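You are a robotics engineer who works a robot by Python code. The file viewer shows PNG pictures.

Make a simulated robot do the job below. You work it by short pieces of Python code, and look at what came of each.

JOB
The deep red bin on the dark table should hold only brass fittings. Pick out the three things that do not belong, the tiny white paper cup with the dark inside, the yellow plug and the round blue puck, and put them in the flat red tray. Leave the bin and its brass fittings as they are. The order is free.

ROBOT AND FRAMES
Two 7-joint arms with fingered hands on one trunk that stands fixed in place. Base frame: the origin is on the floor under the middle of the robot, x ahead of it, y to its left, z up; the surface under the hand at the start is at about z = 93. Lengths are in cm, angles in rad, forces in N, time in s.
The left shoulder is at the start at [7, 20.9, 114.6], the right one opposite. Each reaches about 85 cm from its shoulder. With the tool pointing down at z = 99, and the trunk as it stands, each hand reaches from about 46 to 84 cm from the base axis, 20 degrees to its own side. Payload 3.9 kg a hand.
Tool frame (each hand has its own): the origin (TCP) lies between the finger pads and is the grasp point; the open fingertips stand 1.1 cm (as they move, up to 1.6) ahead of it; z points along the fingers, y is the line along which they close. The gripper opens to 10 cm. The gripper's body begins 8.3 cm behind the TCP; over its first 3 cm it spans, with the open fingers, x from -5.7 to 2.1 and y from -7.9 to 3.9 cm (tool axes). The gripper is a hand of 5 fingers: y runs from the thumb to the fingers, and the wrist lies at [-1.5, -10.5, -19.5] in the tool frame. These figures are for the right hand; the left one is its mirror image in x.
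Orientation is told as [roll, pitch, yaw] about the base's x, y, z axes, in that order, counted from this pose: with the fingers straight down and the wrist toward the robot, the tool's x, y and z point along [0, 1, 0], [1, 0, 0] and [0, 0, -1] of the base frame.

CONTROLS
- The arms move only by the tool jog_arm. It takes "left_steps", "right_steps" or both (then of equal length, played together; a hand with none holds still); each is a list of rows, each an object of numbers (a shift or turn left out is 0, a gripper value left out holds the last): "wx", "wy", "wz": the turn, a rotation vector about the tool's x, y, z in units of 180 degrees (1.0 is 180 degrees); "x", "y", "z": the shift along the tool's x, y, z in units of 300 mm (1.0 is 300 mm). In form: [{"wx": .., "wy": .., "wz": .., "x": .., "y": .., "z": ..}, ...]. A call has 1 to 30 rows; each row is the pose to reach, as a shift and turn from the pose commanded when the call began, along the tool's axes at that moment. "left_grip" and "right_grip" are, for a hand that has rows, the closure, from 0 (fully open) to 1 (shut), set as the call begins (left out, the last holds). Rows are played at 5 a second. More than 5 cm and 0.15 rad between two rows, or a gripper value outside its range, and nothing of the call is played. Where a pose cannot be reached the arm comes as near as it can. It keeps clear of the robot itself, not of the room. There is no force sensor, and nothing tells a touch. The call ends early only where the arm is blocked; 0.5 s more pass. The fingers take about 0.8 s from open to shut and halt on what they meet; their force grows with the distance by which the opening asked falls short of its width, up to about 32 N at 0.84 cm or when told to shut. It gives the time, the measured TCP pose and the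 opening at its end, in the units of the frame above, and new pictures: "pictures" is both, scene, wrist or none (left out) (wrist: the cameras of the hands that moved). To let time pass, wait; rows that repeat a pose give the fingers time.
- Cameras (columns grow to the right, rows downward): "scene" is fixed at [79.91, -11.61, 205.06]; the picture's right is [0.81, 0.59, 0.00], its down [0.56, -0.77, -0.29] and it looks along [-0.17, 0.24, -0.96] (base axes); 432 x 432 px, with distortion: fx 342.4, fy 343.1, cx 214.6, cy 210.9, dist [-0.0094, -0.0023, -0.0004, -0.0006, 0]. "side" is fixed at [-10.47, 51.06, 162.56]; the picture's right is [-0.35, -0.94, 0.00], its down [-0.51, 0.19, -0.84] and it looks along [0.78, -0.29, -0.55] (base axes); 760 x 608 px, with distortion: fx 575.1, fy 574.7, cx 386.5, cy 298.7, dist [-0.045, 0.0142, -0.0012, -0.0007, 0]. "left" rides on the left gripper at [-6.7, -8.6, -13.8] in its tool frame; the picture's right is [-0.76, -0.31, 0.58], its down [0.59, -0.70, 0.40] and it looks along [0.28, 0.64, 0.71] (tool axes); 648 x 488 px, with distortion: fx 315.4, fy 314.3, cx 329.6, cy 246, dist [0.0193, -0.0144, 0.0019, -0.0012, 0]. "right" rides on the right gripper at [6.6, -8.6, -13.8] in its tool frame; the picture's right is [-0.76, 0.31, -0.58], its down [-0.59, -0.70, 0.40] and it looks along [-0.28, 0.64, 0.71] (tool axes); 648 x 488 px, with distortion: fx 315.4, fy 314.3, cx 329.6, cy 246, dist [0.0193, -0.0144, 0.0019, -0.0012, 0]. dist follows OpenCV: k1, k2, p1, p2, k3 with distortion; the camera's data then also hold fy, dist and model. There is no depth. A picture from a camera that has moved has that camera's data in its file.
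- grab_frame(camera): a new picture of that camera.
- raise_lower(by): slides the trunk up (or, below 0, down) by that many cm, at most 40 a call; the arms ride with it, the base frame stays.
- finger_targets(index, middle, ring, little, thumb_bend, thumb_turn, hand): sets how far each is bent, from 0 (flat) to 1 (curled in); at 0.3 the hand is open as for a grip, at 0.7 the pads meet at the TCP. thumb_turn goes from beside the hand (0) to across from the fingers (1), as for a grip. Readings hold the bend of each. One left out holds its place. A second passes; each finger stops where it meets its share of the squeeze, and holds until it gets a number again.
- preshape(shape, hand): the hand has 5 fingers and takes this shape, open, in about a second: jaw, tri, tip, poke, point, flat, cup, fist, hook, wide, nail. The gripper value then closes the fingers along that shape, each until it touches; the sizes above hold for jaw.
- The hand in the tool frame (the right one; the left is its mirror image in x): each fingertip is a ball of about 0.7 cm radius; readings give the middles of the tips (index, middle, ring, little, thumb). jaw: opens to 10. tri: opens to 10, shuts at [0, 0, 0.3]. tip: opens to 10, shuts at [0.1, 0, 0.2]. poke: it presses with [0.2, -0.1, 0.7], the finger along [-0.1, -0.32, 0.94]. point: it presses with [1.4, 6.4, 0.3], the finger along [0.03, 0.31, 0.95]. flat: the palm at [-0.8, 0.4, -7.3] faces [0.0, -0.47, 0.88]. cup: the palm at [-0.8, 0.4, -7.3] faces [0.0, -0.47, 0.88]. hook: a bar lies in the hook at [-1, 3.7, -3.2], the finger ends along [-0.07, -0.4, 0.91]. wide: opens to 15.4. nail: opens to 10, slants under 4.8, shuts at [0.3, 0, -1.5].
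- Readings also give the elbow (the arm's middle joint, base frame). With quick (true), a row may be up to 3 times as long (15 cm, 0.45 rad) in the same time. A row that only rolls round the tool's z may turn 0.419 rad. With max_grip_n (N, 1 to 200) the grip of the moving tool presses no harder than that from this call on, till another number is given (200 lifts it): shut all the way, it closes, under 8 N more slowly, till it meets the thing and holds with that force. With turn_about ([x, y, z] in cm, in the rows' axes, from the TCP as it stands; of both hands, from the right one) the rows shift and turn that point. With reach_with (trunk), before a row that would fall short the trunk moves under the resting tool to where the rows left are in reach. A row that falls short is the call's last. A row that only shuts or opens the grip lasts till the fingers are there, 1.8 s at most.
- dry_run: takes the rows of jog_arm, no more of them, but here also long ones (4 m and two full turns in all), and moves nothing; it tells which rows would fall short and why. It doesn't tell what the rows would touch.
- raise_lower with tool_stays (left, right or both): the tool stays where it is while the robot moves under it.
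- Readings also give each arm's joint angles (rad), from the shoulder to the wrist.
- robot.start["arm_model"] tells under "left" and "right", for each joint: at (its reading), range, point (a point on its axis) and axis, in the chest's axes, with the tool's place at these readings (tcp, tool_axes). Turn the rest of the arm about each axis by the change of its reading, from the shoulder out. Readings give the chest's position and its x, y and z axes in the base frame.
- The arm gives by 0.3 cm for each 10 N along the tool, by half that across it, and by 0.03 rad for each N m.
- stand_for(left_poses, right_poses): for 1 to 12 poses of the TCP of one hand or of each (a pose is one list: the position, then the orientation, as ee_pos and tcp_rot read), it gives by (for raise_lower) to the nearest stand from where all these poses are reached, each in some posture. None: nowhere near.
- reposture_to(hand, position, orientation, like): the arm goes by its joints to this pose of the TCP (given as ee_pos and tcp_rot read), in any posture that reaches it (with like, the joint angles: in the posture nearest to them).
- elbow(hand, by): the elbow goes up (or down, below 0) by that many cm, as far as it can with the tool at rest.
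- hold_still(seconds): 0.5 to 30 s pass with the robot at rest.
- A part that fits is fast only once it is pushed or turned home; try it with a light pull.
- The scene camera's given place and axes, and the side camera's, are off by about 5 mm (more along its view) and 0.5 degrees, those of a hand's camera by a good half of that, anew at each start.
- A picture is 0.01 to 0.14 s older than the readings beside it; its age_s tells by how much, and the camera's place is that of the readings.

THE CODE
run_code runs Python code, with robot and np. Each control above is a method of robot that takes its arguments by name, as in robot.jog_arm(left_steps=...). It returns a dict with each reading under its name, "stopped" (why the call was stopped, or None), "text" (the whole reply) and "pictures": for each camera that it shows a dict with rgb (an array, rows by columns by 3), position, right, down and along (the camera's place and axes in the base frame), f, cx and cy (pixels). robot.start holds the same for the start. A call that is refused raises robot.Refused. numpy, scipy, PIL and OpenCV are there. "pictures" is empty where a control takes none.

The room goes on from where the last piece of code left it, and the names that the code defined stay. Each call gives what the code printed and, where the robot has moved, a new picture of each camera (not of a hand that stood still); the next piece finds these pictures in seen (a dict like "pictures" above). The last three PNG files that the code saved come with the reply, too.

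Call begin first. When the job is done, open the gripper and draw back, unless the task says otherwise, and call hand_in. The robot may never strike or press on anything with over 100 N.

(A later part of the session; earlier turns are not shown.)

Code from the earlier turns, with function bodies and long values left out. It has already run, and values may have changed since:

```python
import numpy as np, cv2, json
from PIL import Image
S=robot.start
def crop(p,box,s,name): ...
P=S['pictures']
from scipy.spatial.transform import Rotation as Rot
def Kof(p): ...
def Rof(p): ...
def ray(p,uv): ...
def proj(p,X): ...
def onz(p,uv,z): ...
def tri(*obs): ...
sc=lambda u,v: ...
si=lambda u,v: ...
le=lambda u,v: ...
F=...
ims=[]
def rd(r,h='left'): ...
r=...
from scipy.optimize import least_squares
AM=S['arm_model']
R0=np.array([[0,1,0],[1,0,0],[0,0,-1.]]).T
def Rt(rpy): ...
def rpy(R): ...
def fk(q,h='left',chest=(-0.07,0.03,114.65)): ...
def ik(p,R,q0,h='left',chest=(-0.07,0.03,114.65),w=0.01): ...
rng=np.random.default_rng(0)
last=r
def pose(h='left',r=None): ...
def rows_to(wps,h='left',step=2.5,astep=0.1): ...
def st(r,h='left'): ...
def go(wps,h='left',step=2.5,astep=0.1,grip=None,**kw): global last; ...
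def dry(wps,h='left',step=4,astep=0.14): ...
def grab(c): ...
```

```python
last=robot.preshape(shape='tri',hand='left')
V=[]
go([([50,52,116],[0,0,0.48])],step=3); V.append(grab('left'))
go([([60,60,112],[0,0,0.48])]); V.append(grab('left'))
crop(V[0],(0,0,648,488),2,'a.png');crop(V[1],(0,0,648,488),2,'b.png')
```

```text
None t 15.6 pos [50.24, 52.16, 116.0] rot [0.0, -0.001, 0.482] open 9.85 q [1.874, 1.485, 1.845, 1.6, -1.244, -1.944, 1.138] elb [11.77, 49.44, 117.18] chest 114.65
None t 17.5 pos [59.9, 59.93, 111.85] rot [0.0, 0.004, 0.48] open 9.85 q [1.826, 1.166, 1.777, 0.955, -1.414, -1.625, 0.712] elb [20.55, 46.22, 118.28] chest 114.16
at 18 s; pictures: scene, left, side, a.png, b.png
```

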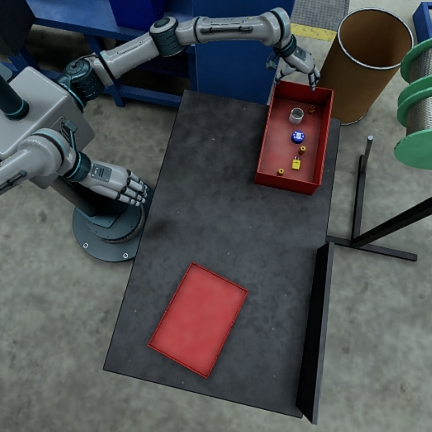

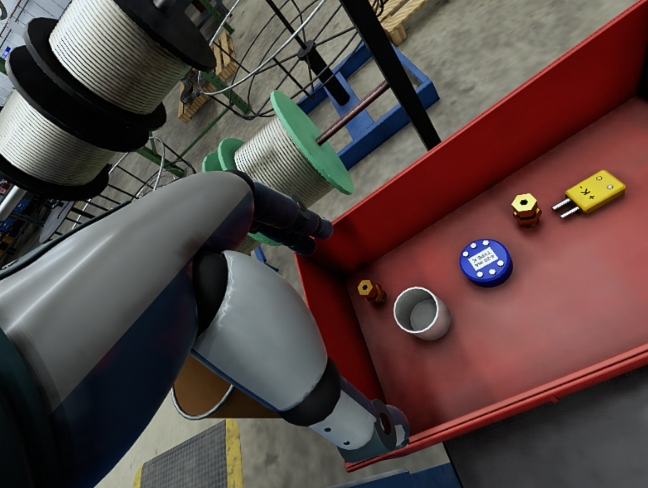

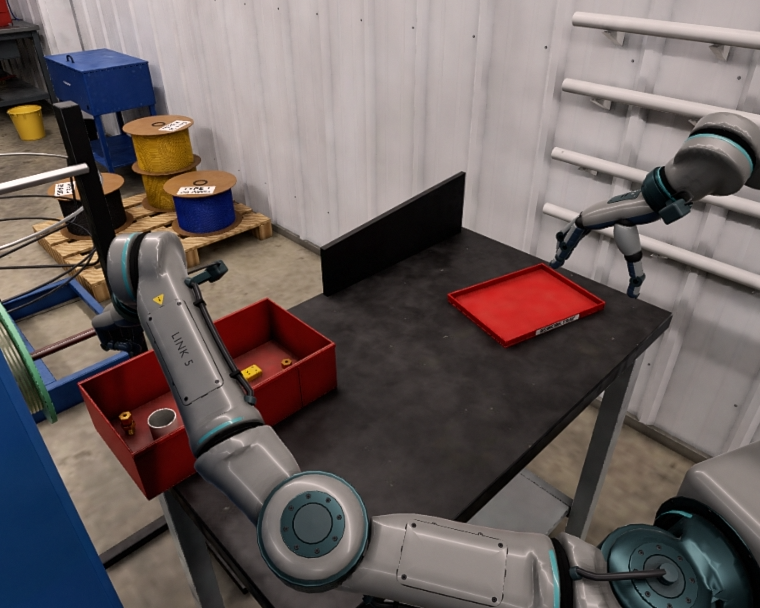

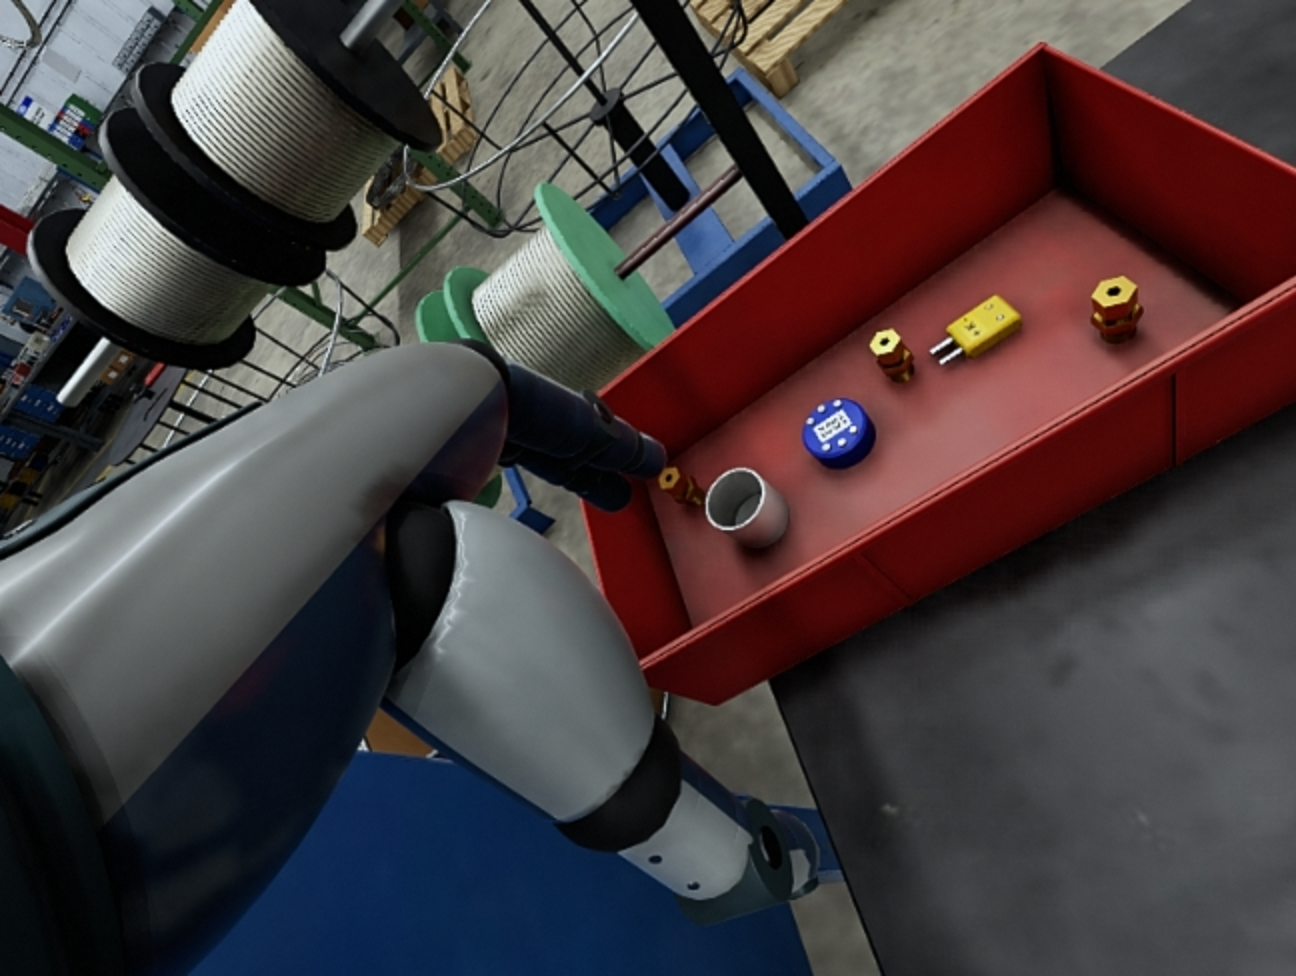

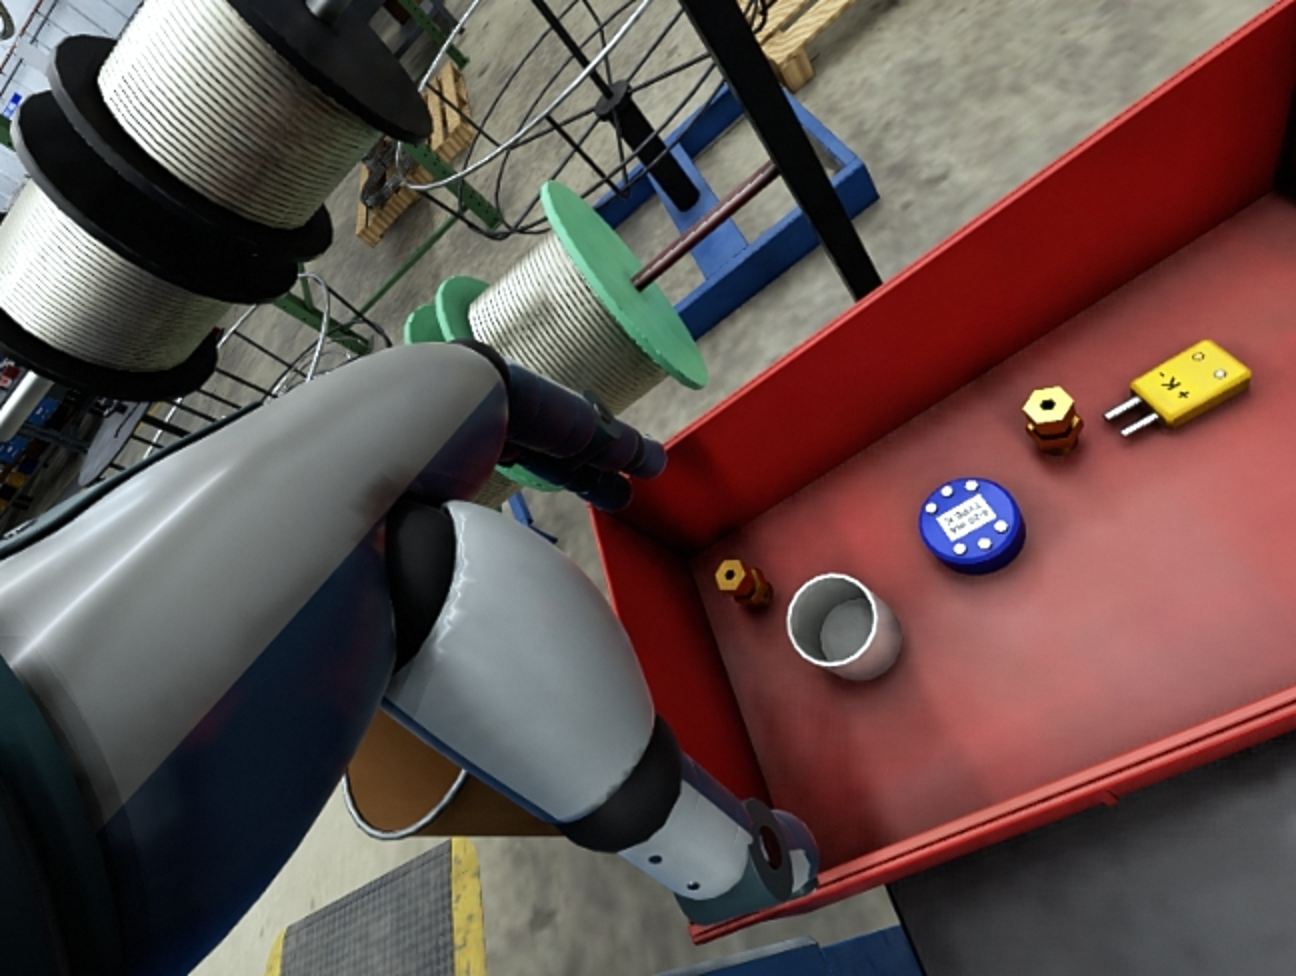

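```python
go([([64,52,110],[0,0,0.95])]); V.append(grab('left'))
go([([68,42,110],[0,0,0.48])]); V.append(grab('left'))
go([([65,53,110],[0,0,0.0])]); V.append(grab('left'))
for i,n in zip((2,3,4),'abc'): crop(V[i],(0,0,648,488),2,n+'.png')
```

```text
None t 19.2 pos [63.84, 52.0, 109.99] rot [-0.001, -0.004, 0.948] open 9.85 q [1.854, 1.0, 1.6, 1.065, -1.534, -1.822, 1.522] elb [24.06, 43.36, 119.44] chest 114.16
None t 20.7 pos [68.03, 42.02, 110.09] rot [0.002, -0.002, 0.481] open 9.85 q [1.784, 0.92, 1.707, 1.119, -1.485, -1.663, 1.155] elb [26.16, 42.06, 118.7] chest 114.11
None t 22.1 pos [64.98, 52.99, 109.94] rot [-0.008, 0.0, 0.002] open 9.85 q [1.766, 0.997, 1.815, 0.763, -1.176, -1.552, 0.204] elb [24.56, 43.61, 118.43] chest 114.1
at 22 s; pictures: scene, left, side, a.png, b.png, c.png
```

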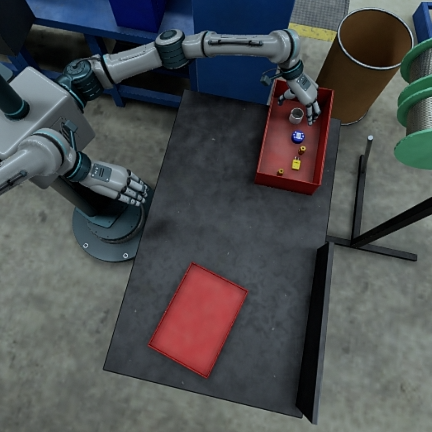

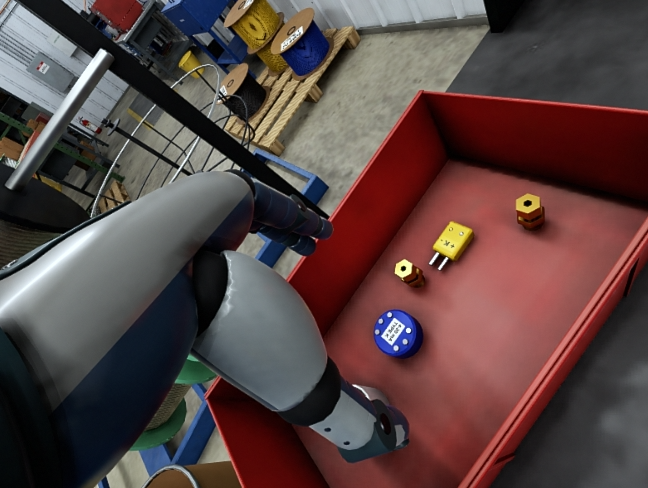

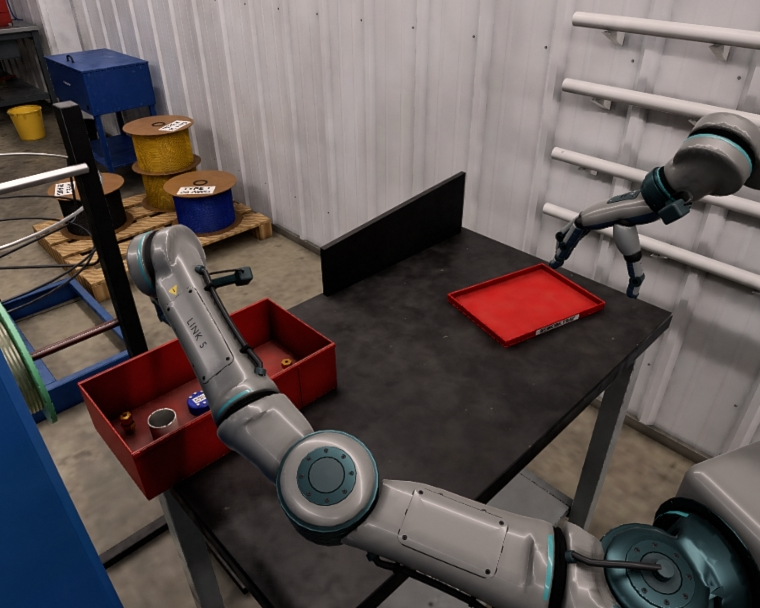

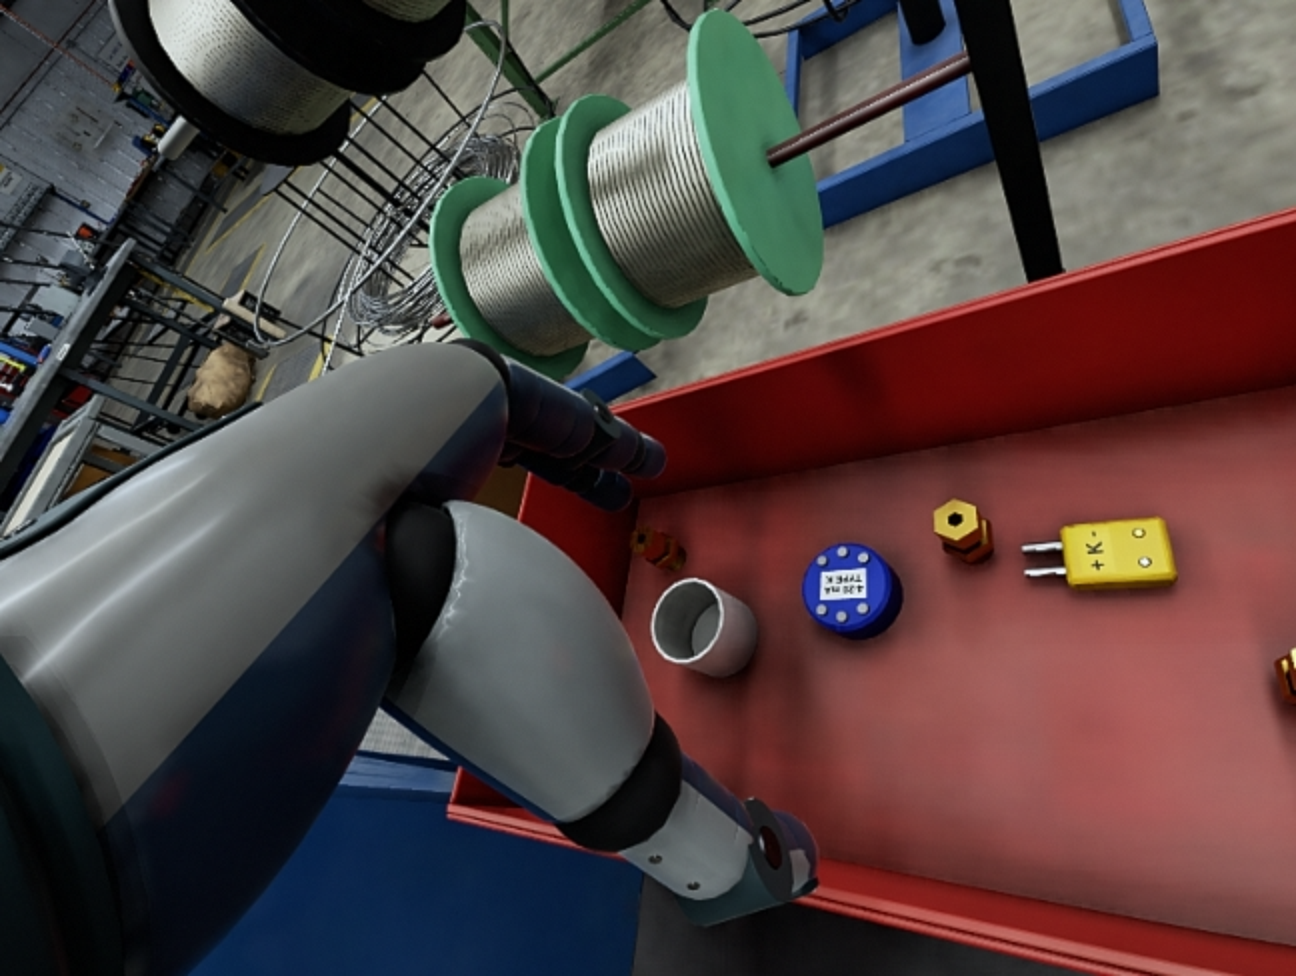

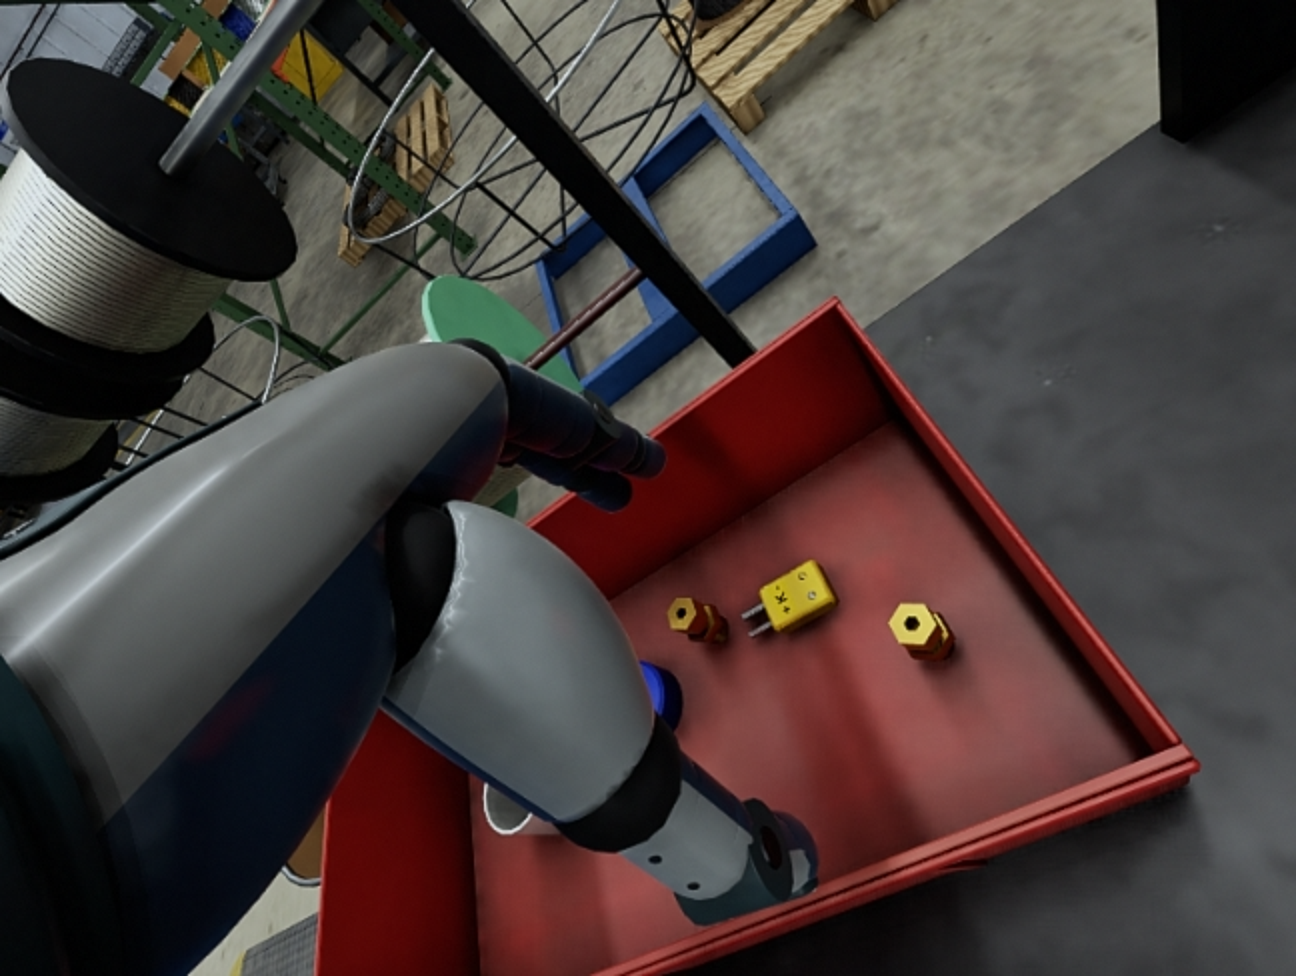

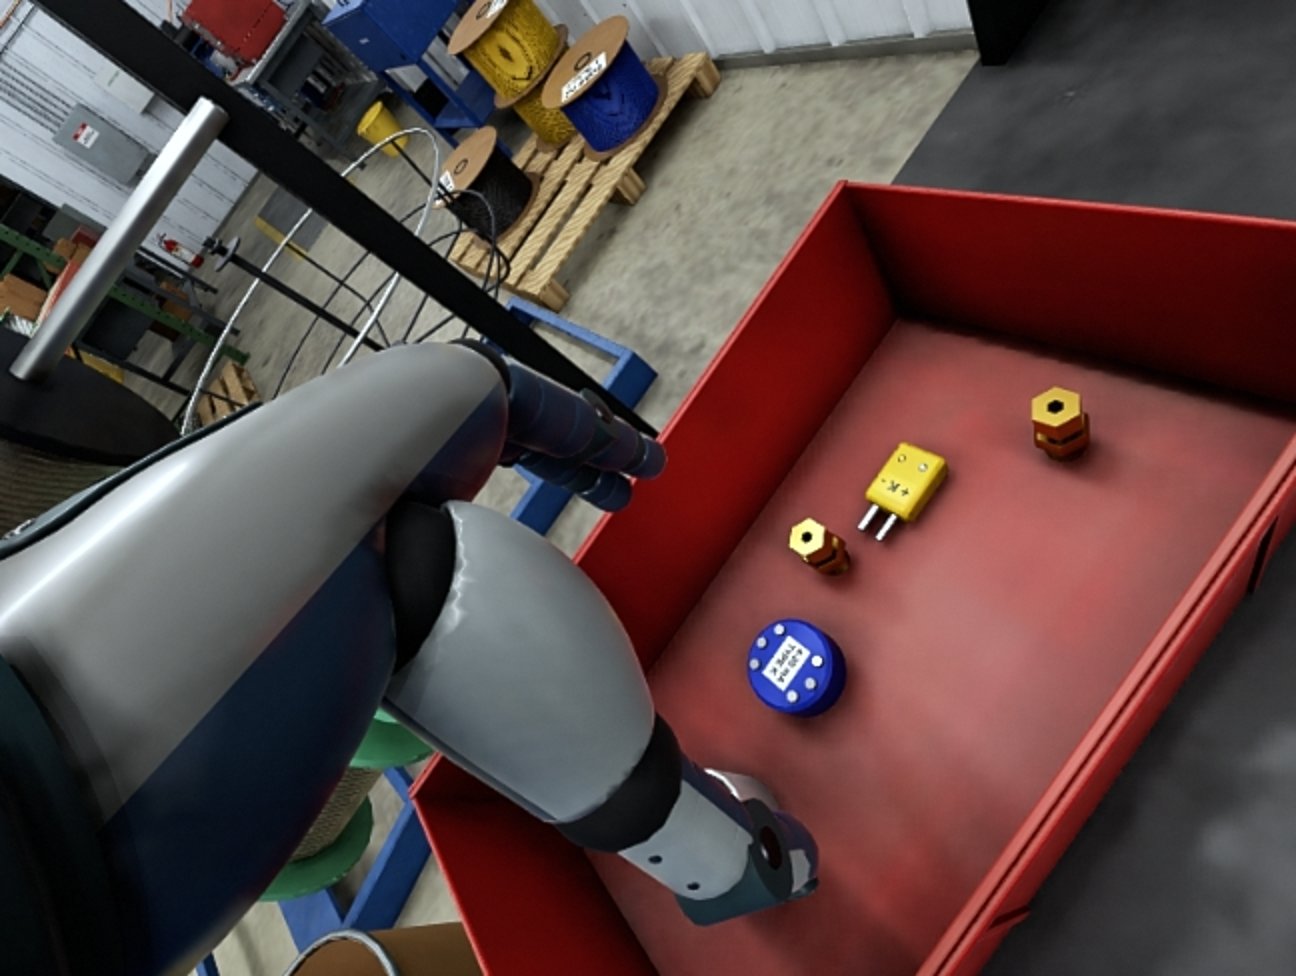

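```python
h2=lambda uv:((uv[0]+.5)/2-.5,(uv[1]+.5)/2-.5)
O=[dict(f1=(670,478),f2=(886,345),f3=(1115,291),cup=(735,499),puck=(832,425),sf=(987,308),sn=(1000,318),rim_farR=(1043,43),floor_farR=(1057,188)),
dict(f1=(730,575),f2=(1048,405),cup=(832,620),puck=(966,517),sf=(1198,356),sn=(1220,374),floor_farL=(692,556),floor_farR=(1276,194)),
dict(f1=(641,542),f2=(955,520),cup=(688,621),puck=(843,584),sf=(1139,533),sn=(1146,562)),
dict(f2=(682,613),f3=(912,624),sf=(802,576),sn=(812,595),rim_farR=(836,297),floor_farR=(893,419)),
dict(f2=(807,537),f3=(1056,407),puck=(786,662),sf=(902,458),sn=(923,467),rim_farR=(842,181),floor_farR=(898,316),rim_farL=(411,794))]
obs=[]
for i,o in enumerate(O):
    for k,uv in o.items(): obs.append(('left',V[i],k,h2(uv),i))
for k in ['rim_farL','rim_farR','cup','puck','f1','f2','f3','rim_nearL','rim_nearR','bot_nearR','bot_nearL','floor_farL','floor_farR']:
    for p,uv in F[k]:
        c='left' if p is P['left'] else 'side' if p is P['side'] else 'scene'
        obs.append((c,p,k,uv,5 if c=='left' else -1))
names=sorted({o[2] for o in obs})
def adj(p,d):
    R=Rof(p);q=dict(p);q['position']=np.array(p['position'])+R.T@d[:3]
    R2=Rot.from_rotvec(d[3:6]).as_matrix()@R;q['right'],q['down'],q['along']=R2;return q
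ci={'left':0,'scene':1,'side':2}
X0=np.array([tri(*[(o[1],o[3]) for o in obs if o[2]==n])[0] for n in names])
def res(x):
    D=x[:18].reshape(3,6);E=x[18:54].reshape(6,6);X=x[54:].reshape(-1,3);r=[]
    for c,p,k,uv,i in obs:
        d=D[ci[c]]+(E[i] if i>=0 else 0)
        r+=list((proj(adj(p,d),X[names.index(k)])[0]-uv)/(1.5 if ('floor' in k or 'rim' in k or 'bot' in k) else .5))
    r+=list(D[0]/[.3,.3,.4,.005,.005,.005])+list((D[1:]/[.5,.5,.8,.009,.009,.009]).ravel())+list((E/[.04,.04,.04,.002,.002,.002]).ravel())
    return np.array(r)
s=least_squares(res,np.r_[np.zeros(54),X0.ravel()])
D=s.x[:18].reshape(3,6);X=dict(zip(names,s.x[54:].reshape(-1,3)))
print(s.cost,len(s.fun));print(np.c_[D[:,:3],np.degrees(D[:,3:])])
cov=np.linalg.inv(s.jac.T@s.jac);sd=np.sqrt(np.diag(cov))[54:].reshape(-1,3)
for n,a,b in zip(names,X0,sd):print(n,X[n],a,b)
cal=lambda p,c='left':adj(p,D[ci[c]])
# fingertip check
pp,RR=pose();tips=pp+np.array(last['left_fingertips'])@RR.T
print(proj(V[4],tips)*2,proj(cal(V[4]),tips)*2)
```

```text
27.24648562809561 196
[[-0.27 -0.01  0.23  0.1   0.04 -0.11]
 [ 0.13  0.04  0.83  0.49 -0.18 -0.12]
 [ 0.17 -0.16  0.08 -0.09 -0.04 -0.15]]
bot_nearL [51.15 64.46 93.8 ] [51.91 64.95 92.58] [0.53 0.31 0.72]
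bot_nearR [65.69 31.9  93.22] [64.75 32.12 94.07] [0.45 0.2  0.58]
cup [63.66 61.3  97.49] [63.36 61.12 97.83] [0.13 0.13 0.35]
f1 [66.57 66.9  97.32] [66.34 66.77 97.5 ] [0.14 0.14 0.37]
f2 [72.51 51.08 97.18] [72.12 50.81 97.63] [0.12 0.12 0.35]
f3 [70.96 39.48 97.27] [70.36 39.22 98.2 ] [0.12 0.12 0.35]
floor_farL [69.73 72.12 93.4 ] [68.72 71.17 94.98] [0.38 0.51 0.75]
floor_farR [83.36 40.35 93.46] [83.55 40.04 93.27] [0.28 0.15 0.45]
puck [68.52 55.31 95.57] [68.12 55.03 96.06] [0.12 0.12 0.36]
rim_farL [ 69.51  72.41 103.35] [ 69.2   72.56 103.51] [0.23 0.28 0.42]
rim_farR [ 84.08  39.77 103.16] [ 83.33  39.71 103.68] [0.27 0.15 0.4 ]
rim_nearL [ 52.45  64.41 102.23] [ 50.95  63.88 103.84] [0.35 0.25 0.49]
rim_nearR [ 65.61  31.74 103.24] [ 64.71  31.67 104.3 ] [0.45 0.2  0.53]
sf [74.56 45.35 94.86] [74.62 44.98 94.79] [0.13 0.12 0.36]
sn [73.51 44.85 94.8 ] [73.55 44.47 94.74] [0.12 0.12 0.36]
[[638.6  460.6 ]
 [608.15 494.83]
 [512.91 690.64]
 [453.12 705.55]
 [767.79 840.9 ]] [[647.1  459.42]
 [616.09 494.08]
 [523.94 693.4 ]
 [463.36 708.69]
 [783.34 845.69]]
at 22 s; pictures: none, as the robot has not moved
```

```python
def ortho(p,c,z,half=4,res=50):
    n=int(2*half*res);a=(np.arange(n)+.5)/res-half
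    # picture: up = +x, left = +y
    XX,YY=np.meshgrid(c[0]-a,c[1]-a,indexing='ij')
    uv=proj(p,np.c_[XX.ravel(),YY.ravel(),np.full(n*n,z)]).reshape(n,n,2).astype(np.float32)
    im=cv2.remap(np.asarray(p['rgb']).astype(np.uint8),uv[...,0],uv[...,1],cv2.INTER_CUBIC).copy()
    for k in range(-int(half),int(half)+1):
        for j in range(-int(half),int(half)+1):
            cv2.circle(im,(int((half+k)*res),int((half+j)*res)),2 if (k or j) else 4,(0,255,0),-1)
    return im
CV=[adj(V[i],D[0]+s.x[18:54].reshape(6,6)[i]) for i in range(5)]
rowsI=[]
for c,z,vs in [((63.66,61.3),97.49,(0,1,2)),((68.52,55.31),95.5,(1,2,4)),((73.6,46),94.75,(1,2,4))]:
    rowsI.append(np.hstack([ortho(CV[i],c,z) for i in vs]))
Image.fromarray(np.vstack(rowsI)).save('a.png')
```

```text
at 22 s; pictures: a.png
```

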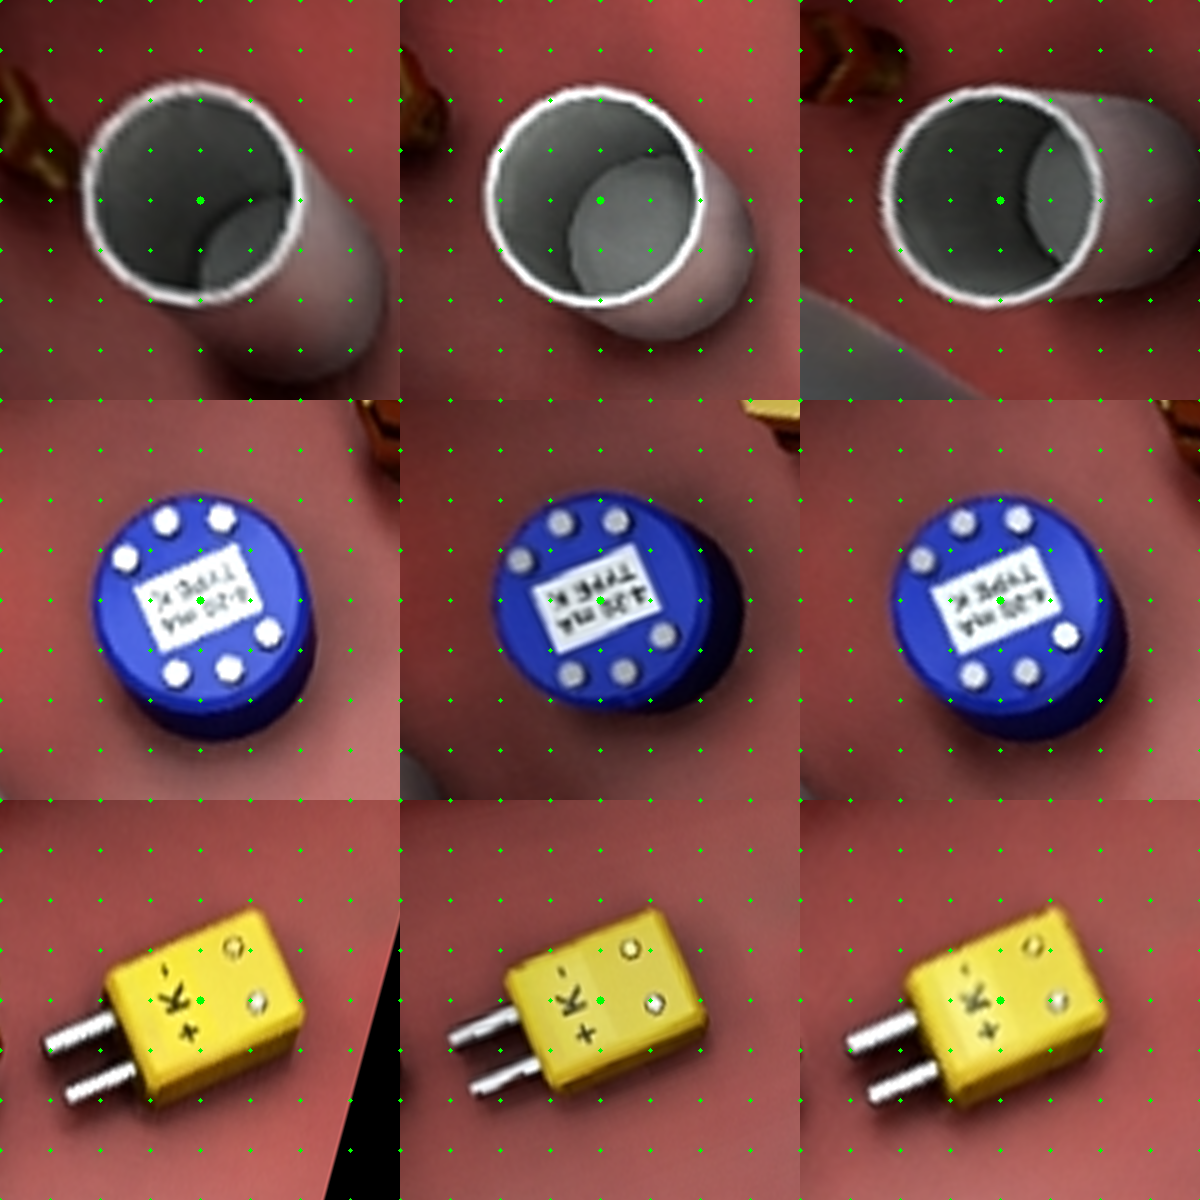

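```python
last=robot.preshape(shape='tip',hand='right')
last=robot.jog_arm(right_steps=[{}],right_grip=0.62)
print(last['right_fingertips'],last['right_opening'])
g=cal(grab('side'),'side')
def toolview(p,h,x0,half=8,res=50,c=(0,-4)):
    pp,RR=pose(h);n=int(2*half*res);a=(np.arange(n)+.5)/res-half
    ZZ,YY=np.meshgrid(c[1]+a,c[0]+a,indexing='ij')
    W=np.c_[np.full(n*n,x0),YY.ravel(),ZZ.ravel()]@RR.T+pp
    uv=proj(p,W).reshape(n,n,2).astype(np.float32)
    im=cv2.remap(np.asarray(p['rgb']).astype(np.uint8),uv[...,0],uv[...,1],cv2.INTER_CUBIC).copy()
    for k in range(-20,21):
        for j in range(-20,21):
            cv2.circle(im,(int((half+k-c[0])*res),int((half+j-c[1])*res)),2 if (k or j) else 5,(0,255,0),-1)
    return im
crop(g,(530,160,690,320),6,'a.png')
for w in ([45,-35,122],[0,0,-0.4]),([40,-35,122],[0,0,-0.6]),([50,-35,118],[0,0,-0.2]):
    dry([w],'right')
```

```text
[[-0.02, 2.56, 0.42], [-0.73, -1.2, -3.19], [-2.37, -1.73, -4.1], [-3.38, -1.62, -4.84], [0.01, -2.73, 0.29]] 3.71
every row is in reach
right fingertips at the last pose, as now bent (base frame): [[47.3, -36.0, 121.7], [43.5, -35.2, 125.3], [42.4, -36.5, 126.2], [42.1, -37.4, 127.0], [42.4, -33.9, 121.8]]
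right hand would fall short: row 9 (row 9: joint 1, 7 at its end (1 is at the shoulder); short by 0.7 cm and 0.017 rad; another posture of the arm reaches the last pose; with reach_with the robot looks for a place from which the rows are in reach)
right fingertips at the last pose, as now bent (base frame): [[42.0, -36.4, 121.7], [38.4, -35.0, 125.3], [37.1, -36.0, 126.2], [36.7, -36.8, 127.0], [37.7, -33.4, 121.8]]
every row is in reach
right fingertips at the last pose, as now bent (base frame): [[52.4, -35.5, 117.6], [48.5, -35.5, 121.3], [47.7, -37.0, 122.2], [47.7, -37.9, 123.0], [47.2, -34.4, 117.8]]
at 25 s; pictures: scene, right, side, a.png
```

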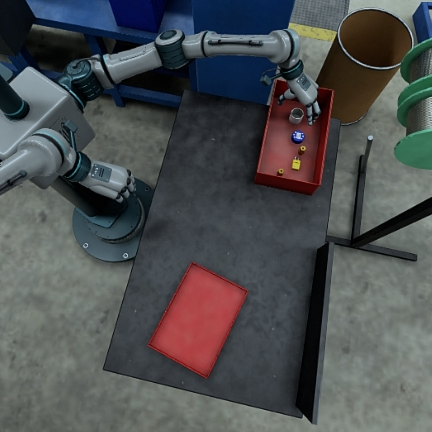

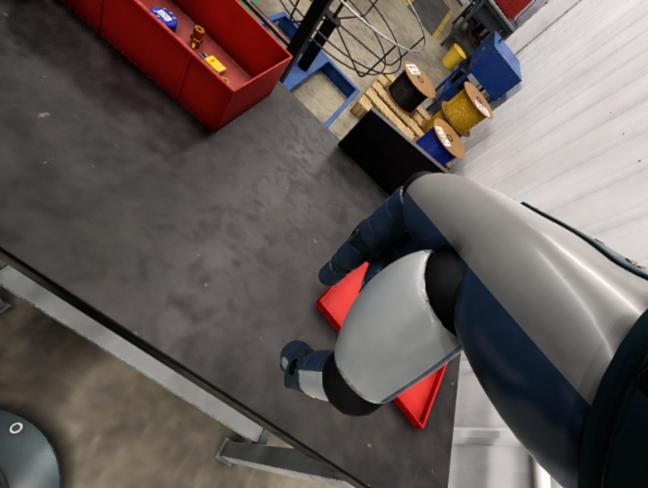

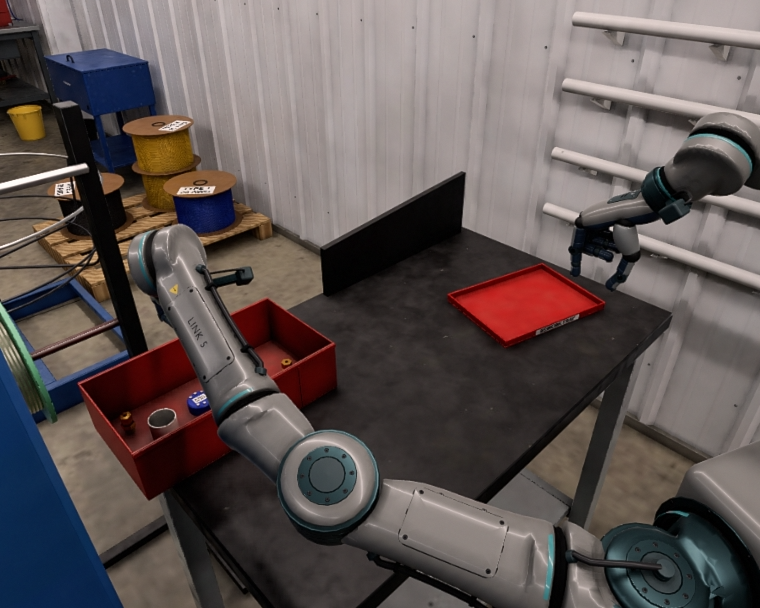

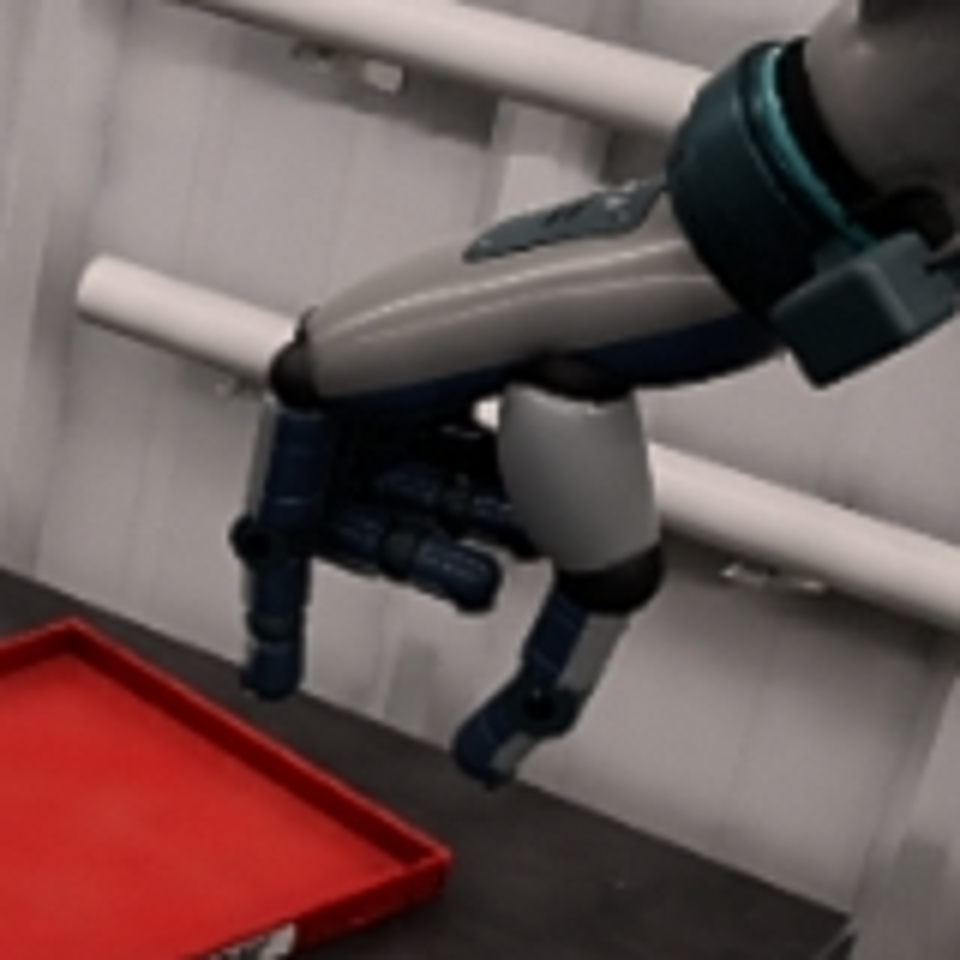

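```python
Image.fromarray(np.hstack([toolview(g,'right',0,half=9,c=(-3,-6),res=40),toolview(g,'right',-2.5,half=9,c=(-3,-6),res=40)])).save('a.png')
for uv in [(700,447),(640,415),(320,247),(280,228)]: print(onz(g,uv,0))
q,e=ik(np.array([45,-35,122.]),Rt([0,0,-.4]),np.array(last['right_joint angles']),'right');print(q,e,fk(q,'right')[2])
```

```text
[  86.48 -110.94    0.  ]
[ 108.38 -101.43    0.  ]
[291.75 -19.52   0.  ]
[326.15  -2.26   0.  ]
[ 2.95  1.31  0.9   1.95  0.85  2.11 -2.98] 9.909166655619161e-06 [[  6.93 -13.92 114.65]
 [  6.93 -20.85 114.65]
 [  7.36 -29.19 116.85]
 [ 10.61 -48.08 123.8 ]
 [ 18.98 -44.69 130.4 ]
 [ 34.72 -32.29 141.49]
 [ 37.77 -33.58 137.11]]
at 25 s; pictures: a.png
```

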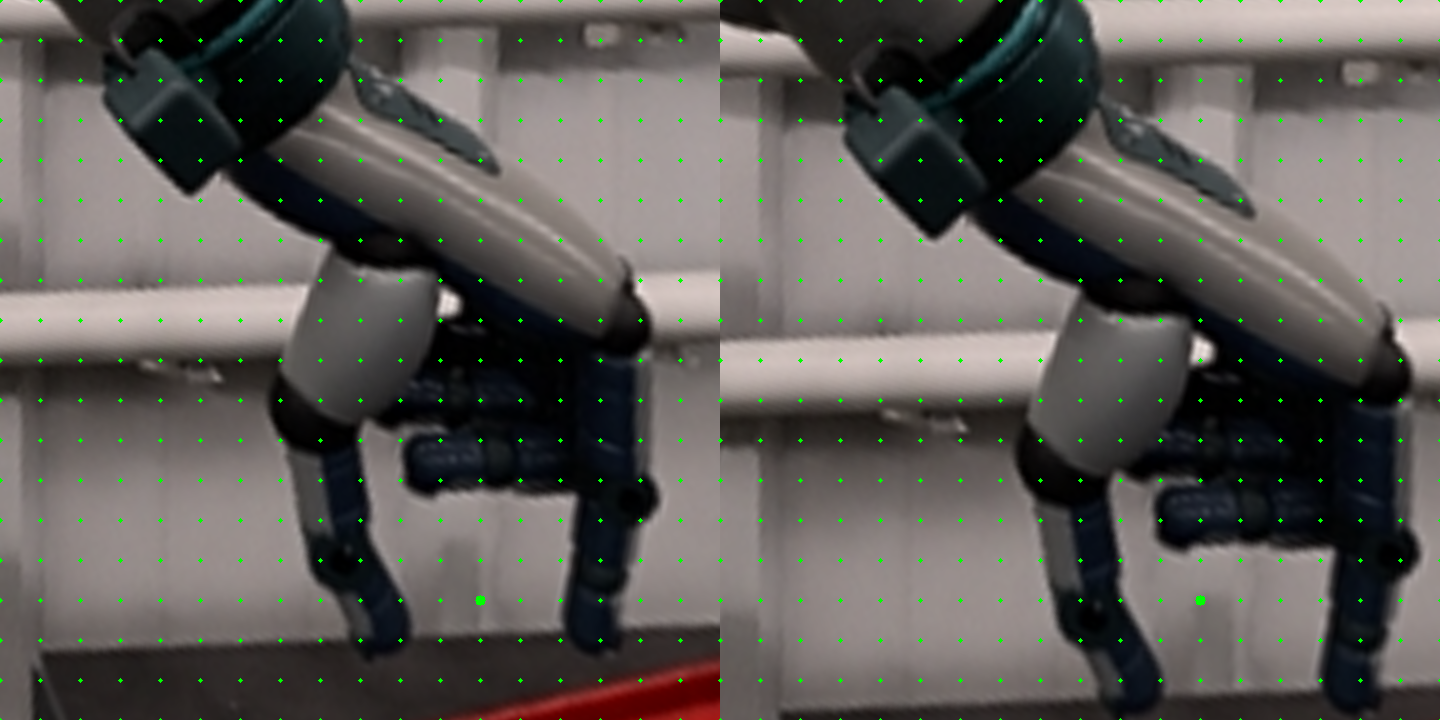

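```python
go([([46,-35,122],[0,0,-0.33])],'right',step=3)
go([([66,30,112],[0,0,0.15])],step=3)
dry([([66,10,110],[0,0,-0.15]),([62,0,108],[0,0,-0.3])])
go([([66,10,110],[0,0,-0.15])],step=3);W=[grab('left')]
go([([62,-3,106],[0,0,-0.35])],step=3);W.append(grab('left'))
crop(W[0],(0,0,648,488),2,'a.png');crop(W[1],(0,0,648,488),2,'b.png')
```

```text
None t 27.8 pos [45.8, -34.86, 122.02] rot [0.002, 0.0, -0.328] open 3.71 q [2.93, 1.297, 0.906, 1.906, 0.913, 2.042, -3.019] elb [11.12, -48.08, 123.76] chest 114.22
None t 29.9 pos [66.04, 30.01, 112.03] rot [0.004, -0.001, 0.14] open 9.85 q [1.791, 0.916, 1.744, 1.377, -1.36, -1.681, 1.098] elb [26.08, 42.12, 119.43] chest 114.44
every row is in reach
left fingertips at the last pose, as now bent (base frame): [[67.2, -2.6, 108.1], [67.8, -1.0, 107.7], [61.1, 2.6, 112.2], [61.5, 3.6, 113.0], [56.5, 1.6, 107.8]]
None t 31.8 pos [66.06, 9.86, 110.05] rot [-0.003, 0.001, -0.141] open 9.85 q [1.792, 0.595, 1.698, 1.388, -1.354, -1.595, 1.148] elb [31.84, 34.57, 119.8] chest 113.95
None t 33.2 pos [61.95, -2.9, 105.92] rot [0.001, 0.003, -0.353] open 9.85 q [1.71, 0.414, 1.698, 1.47, -1.443, -1.522, 1.187] elb [34.17, 29.85, 118.78] chest 114.38
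at 33 s; pictures: scene, right, left, side, a.png, b.png
```

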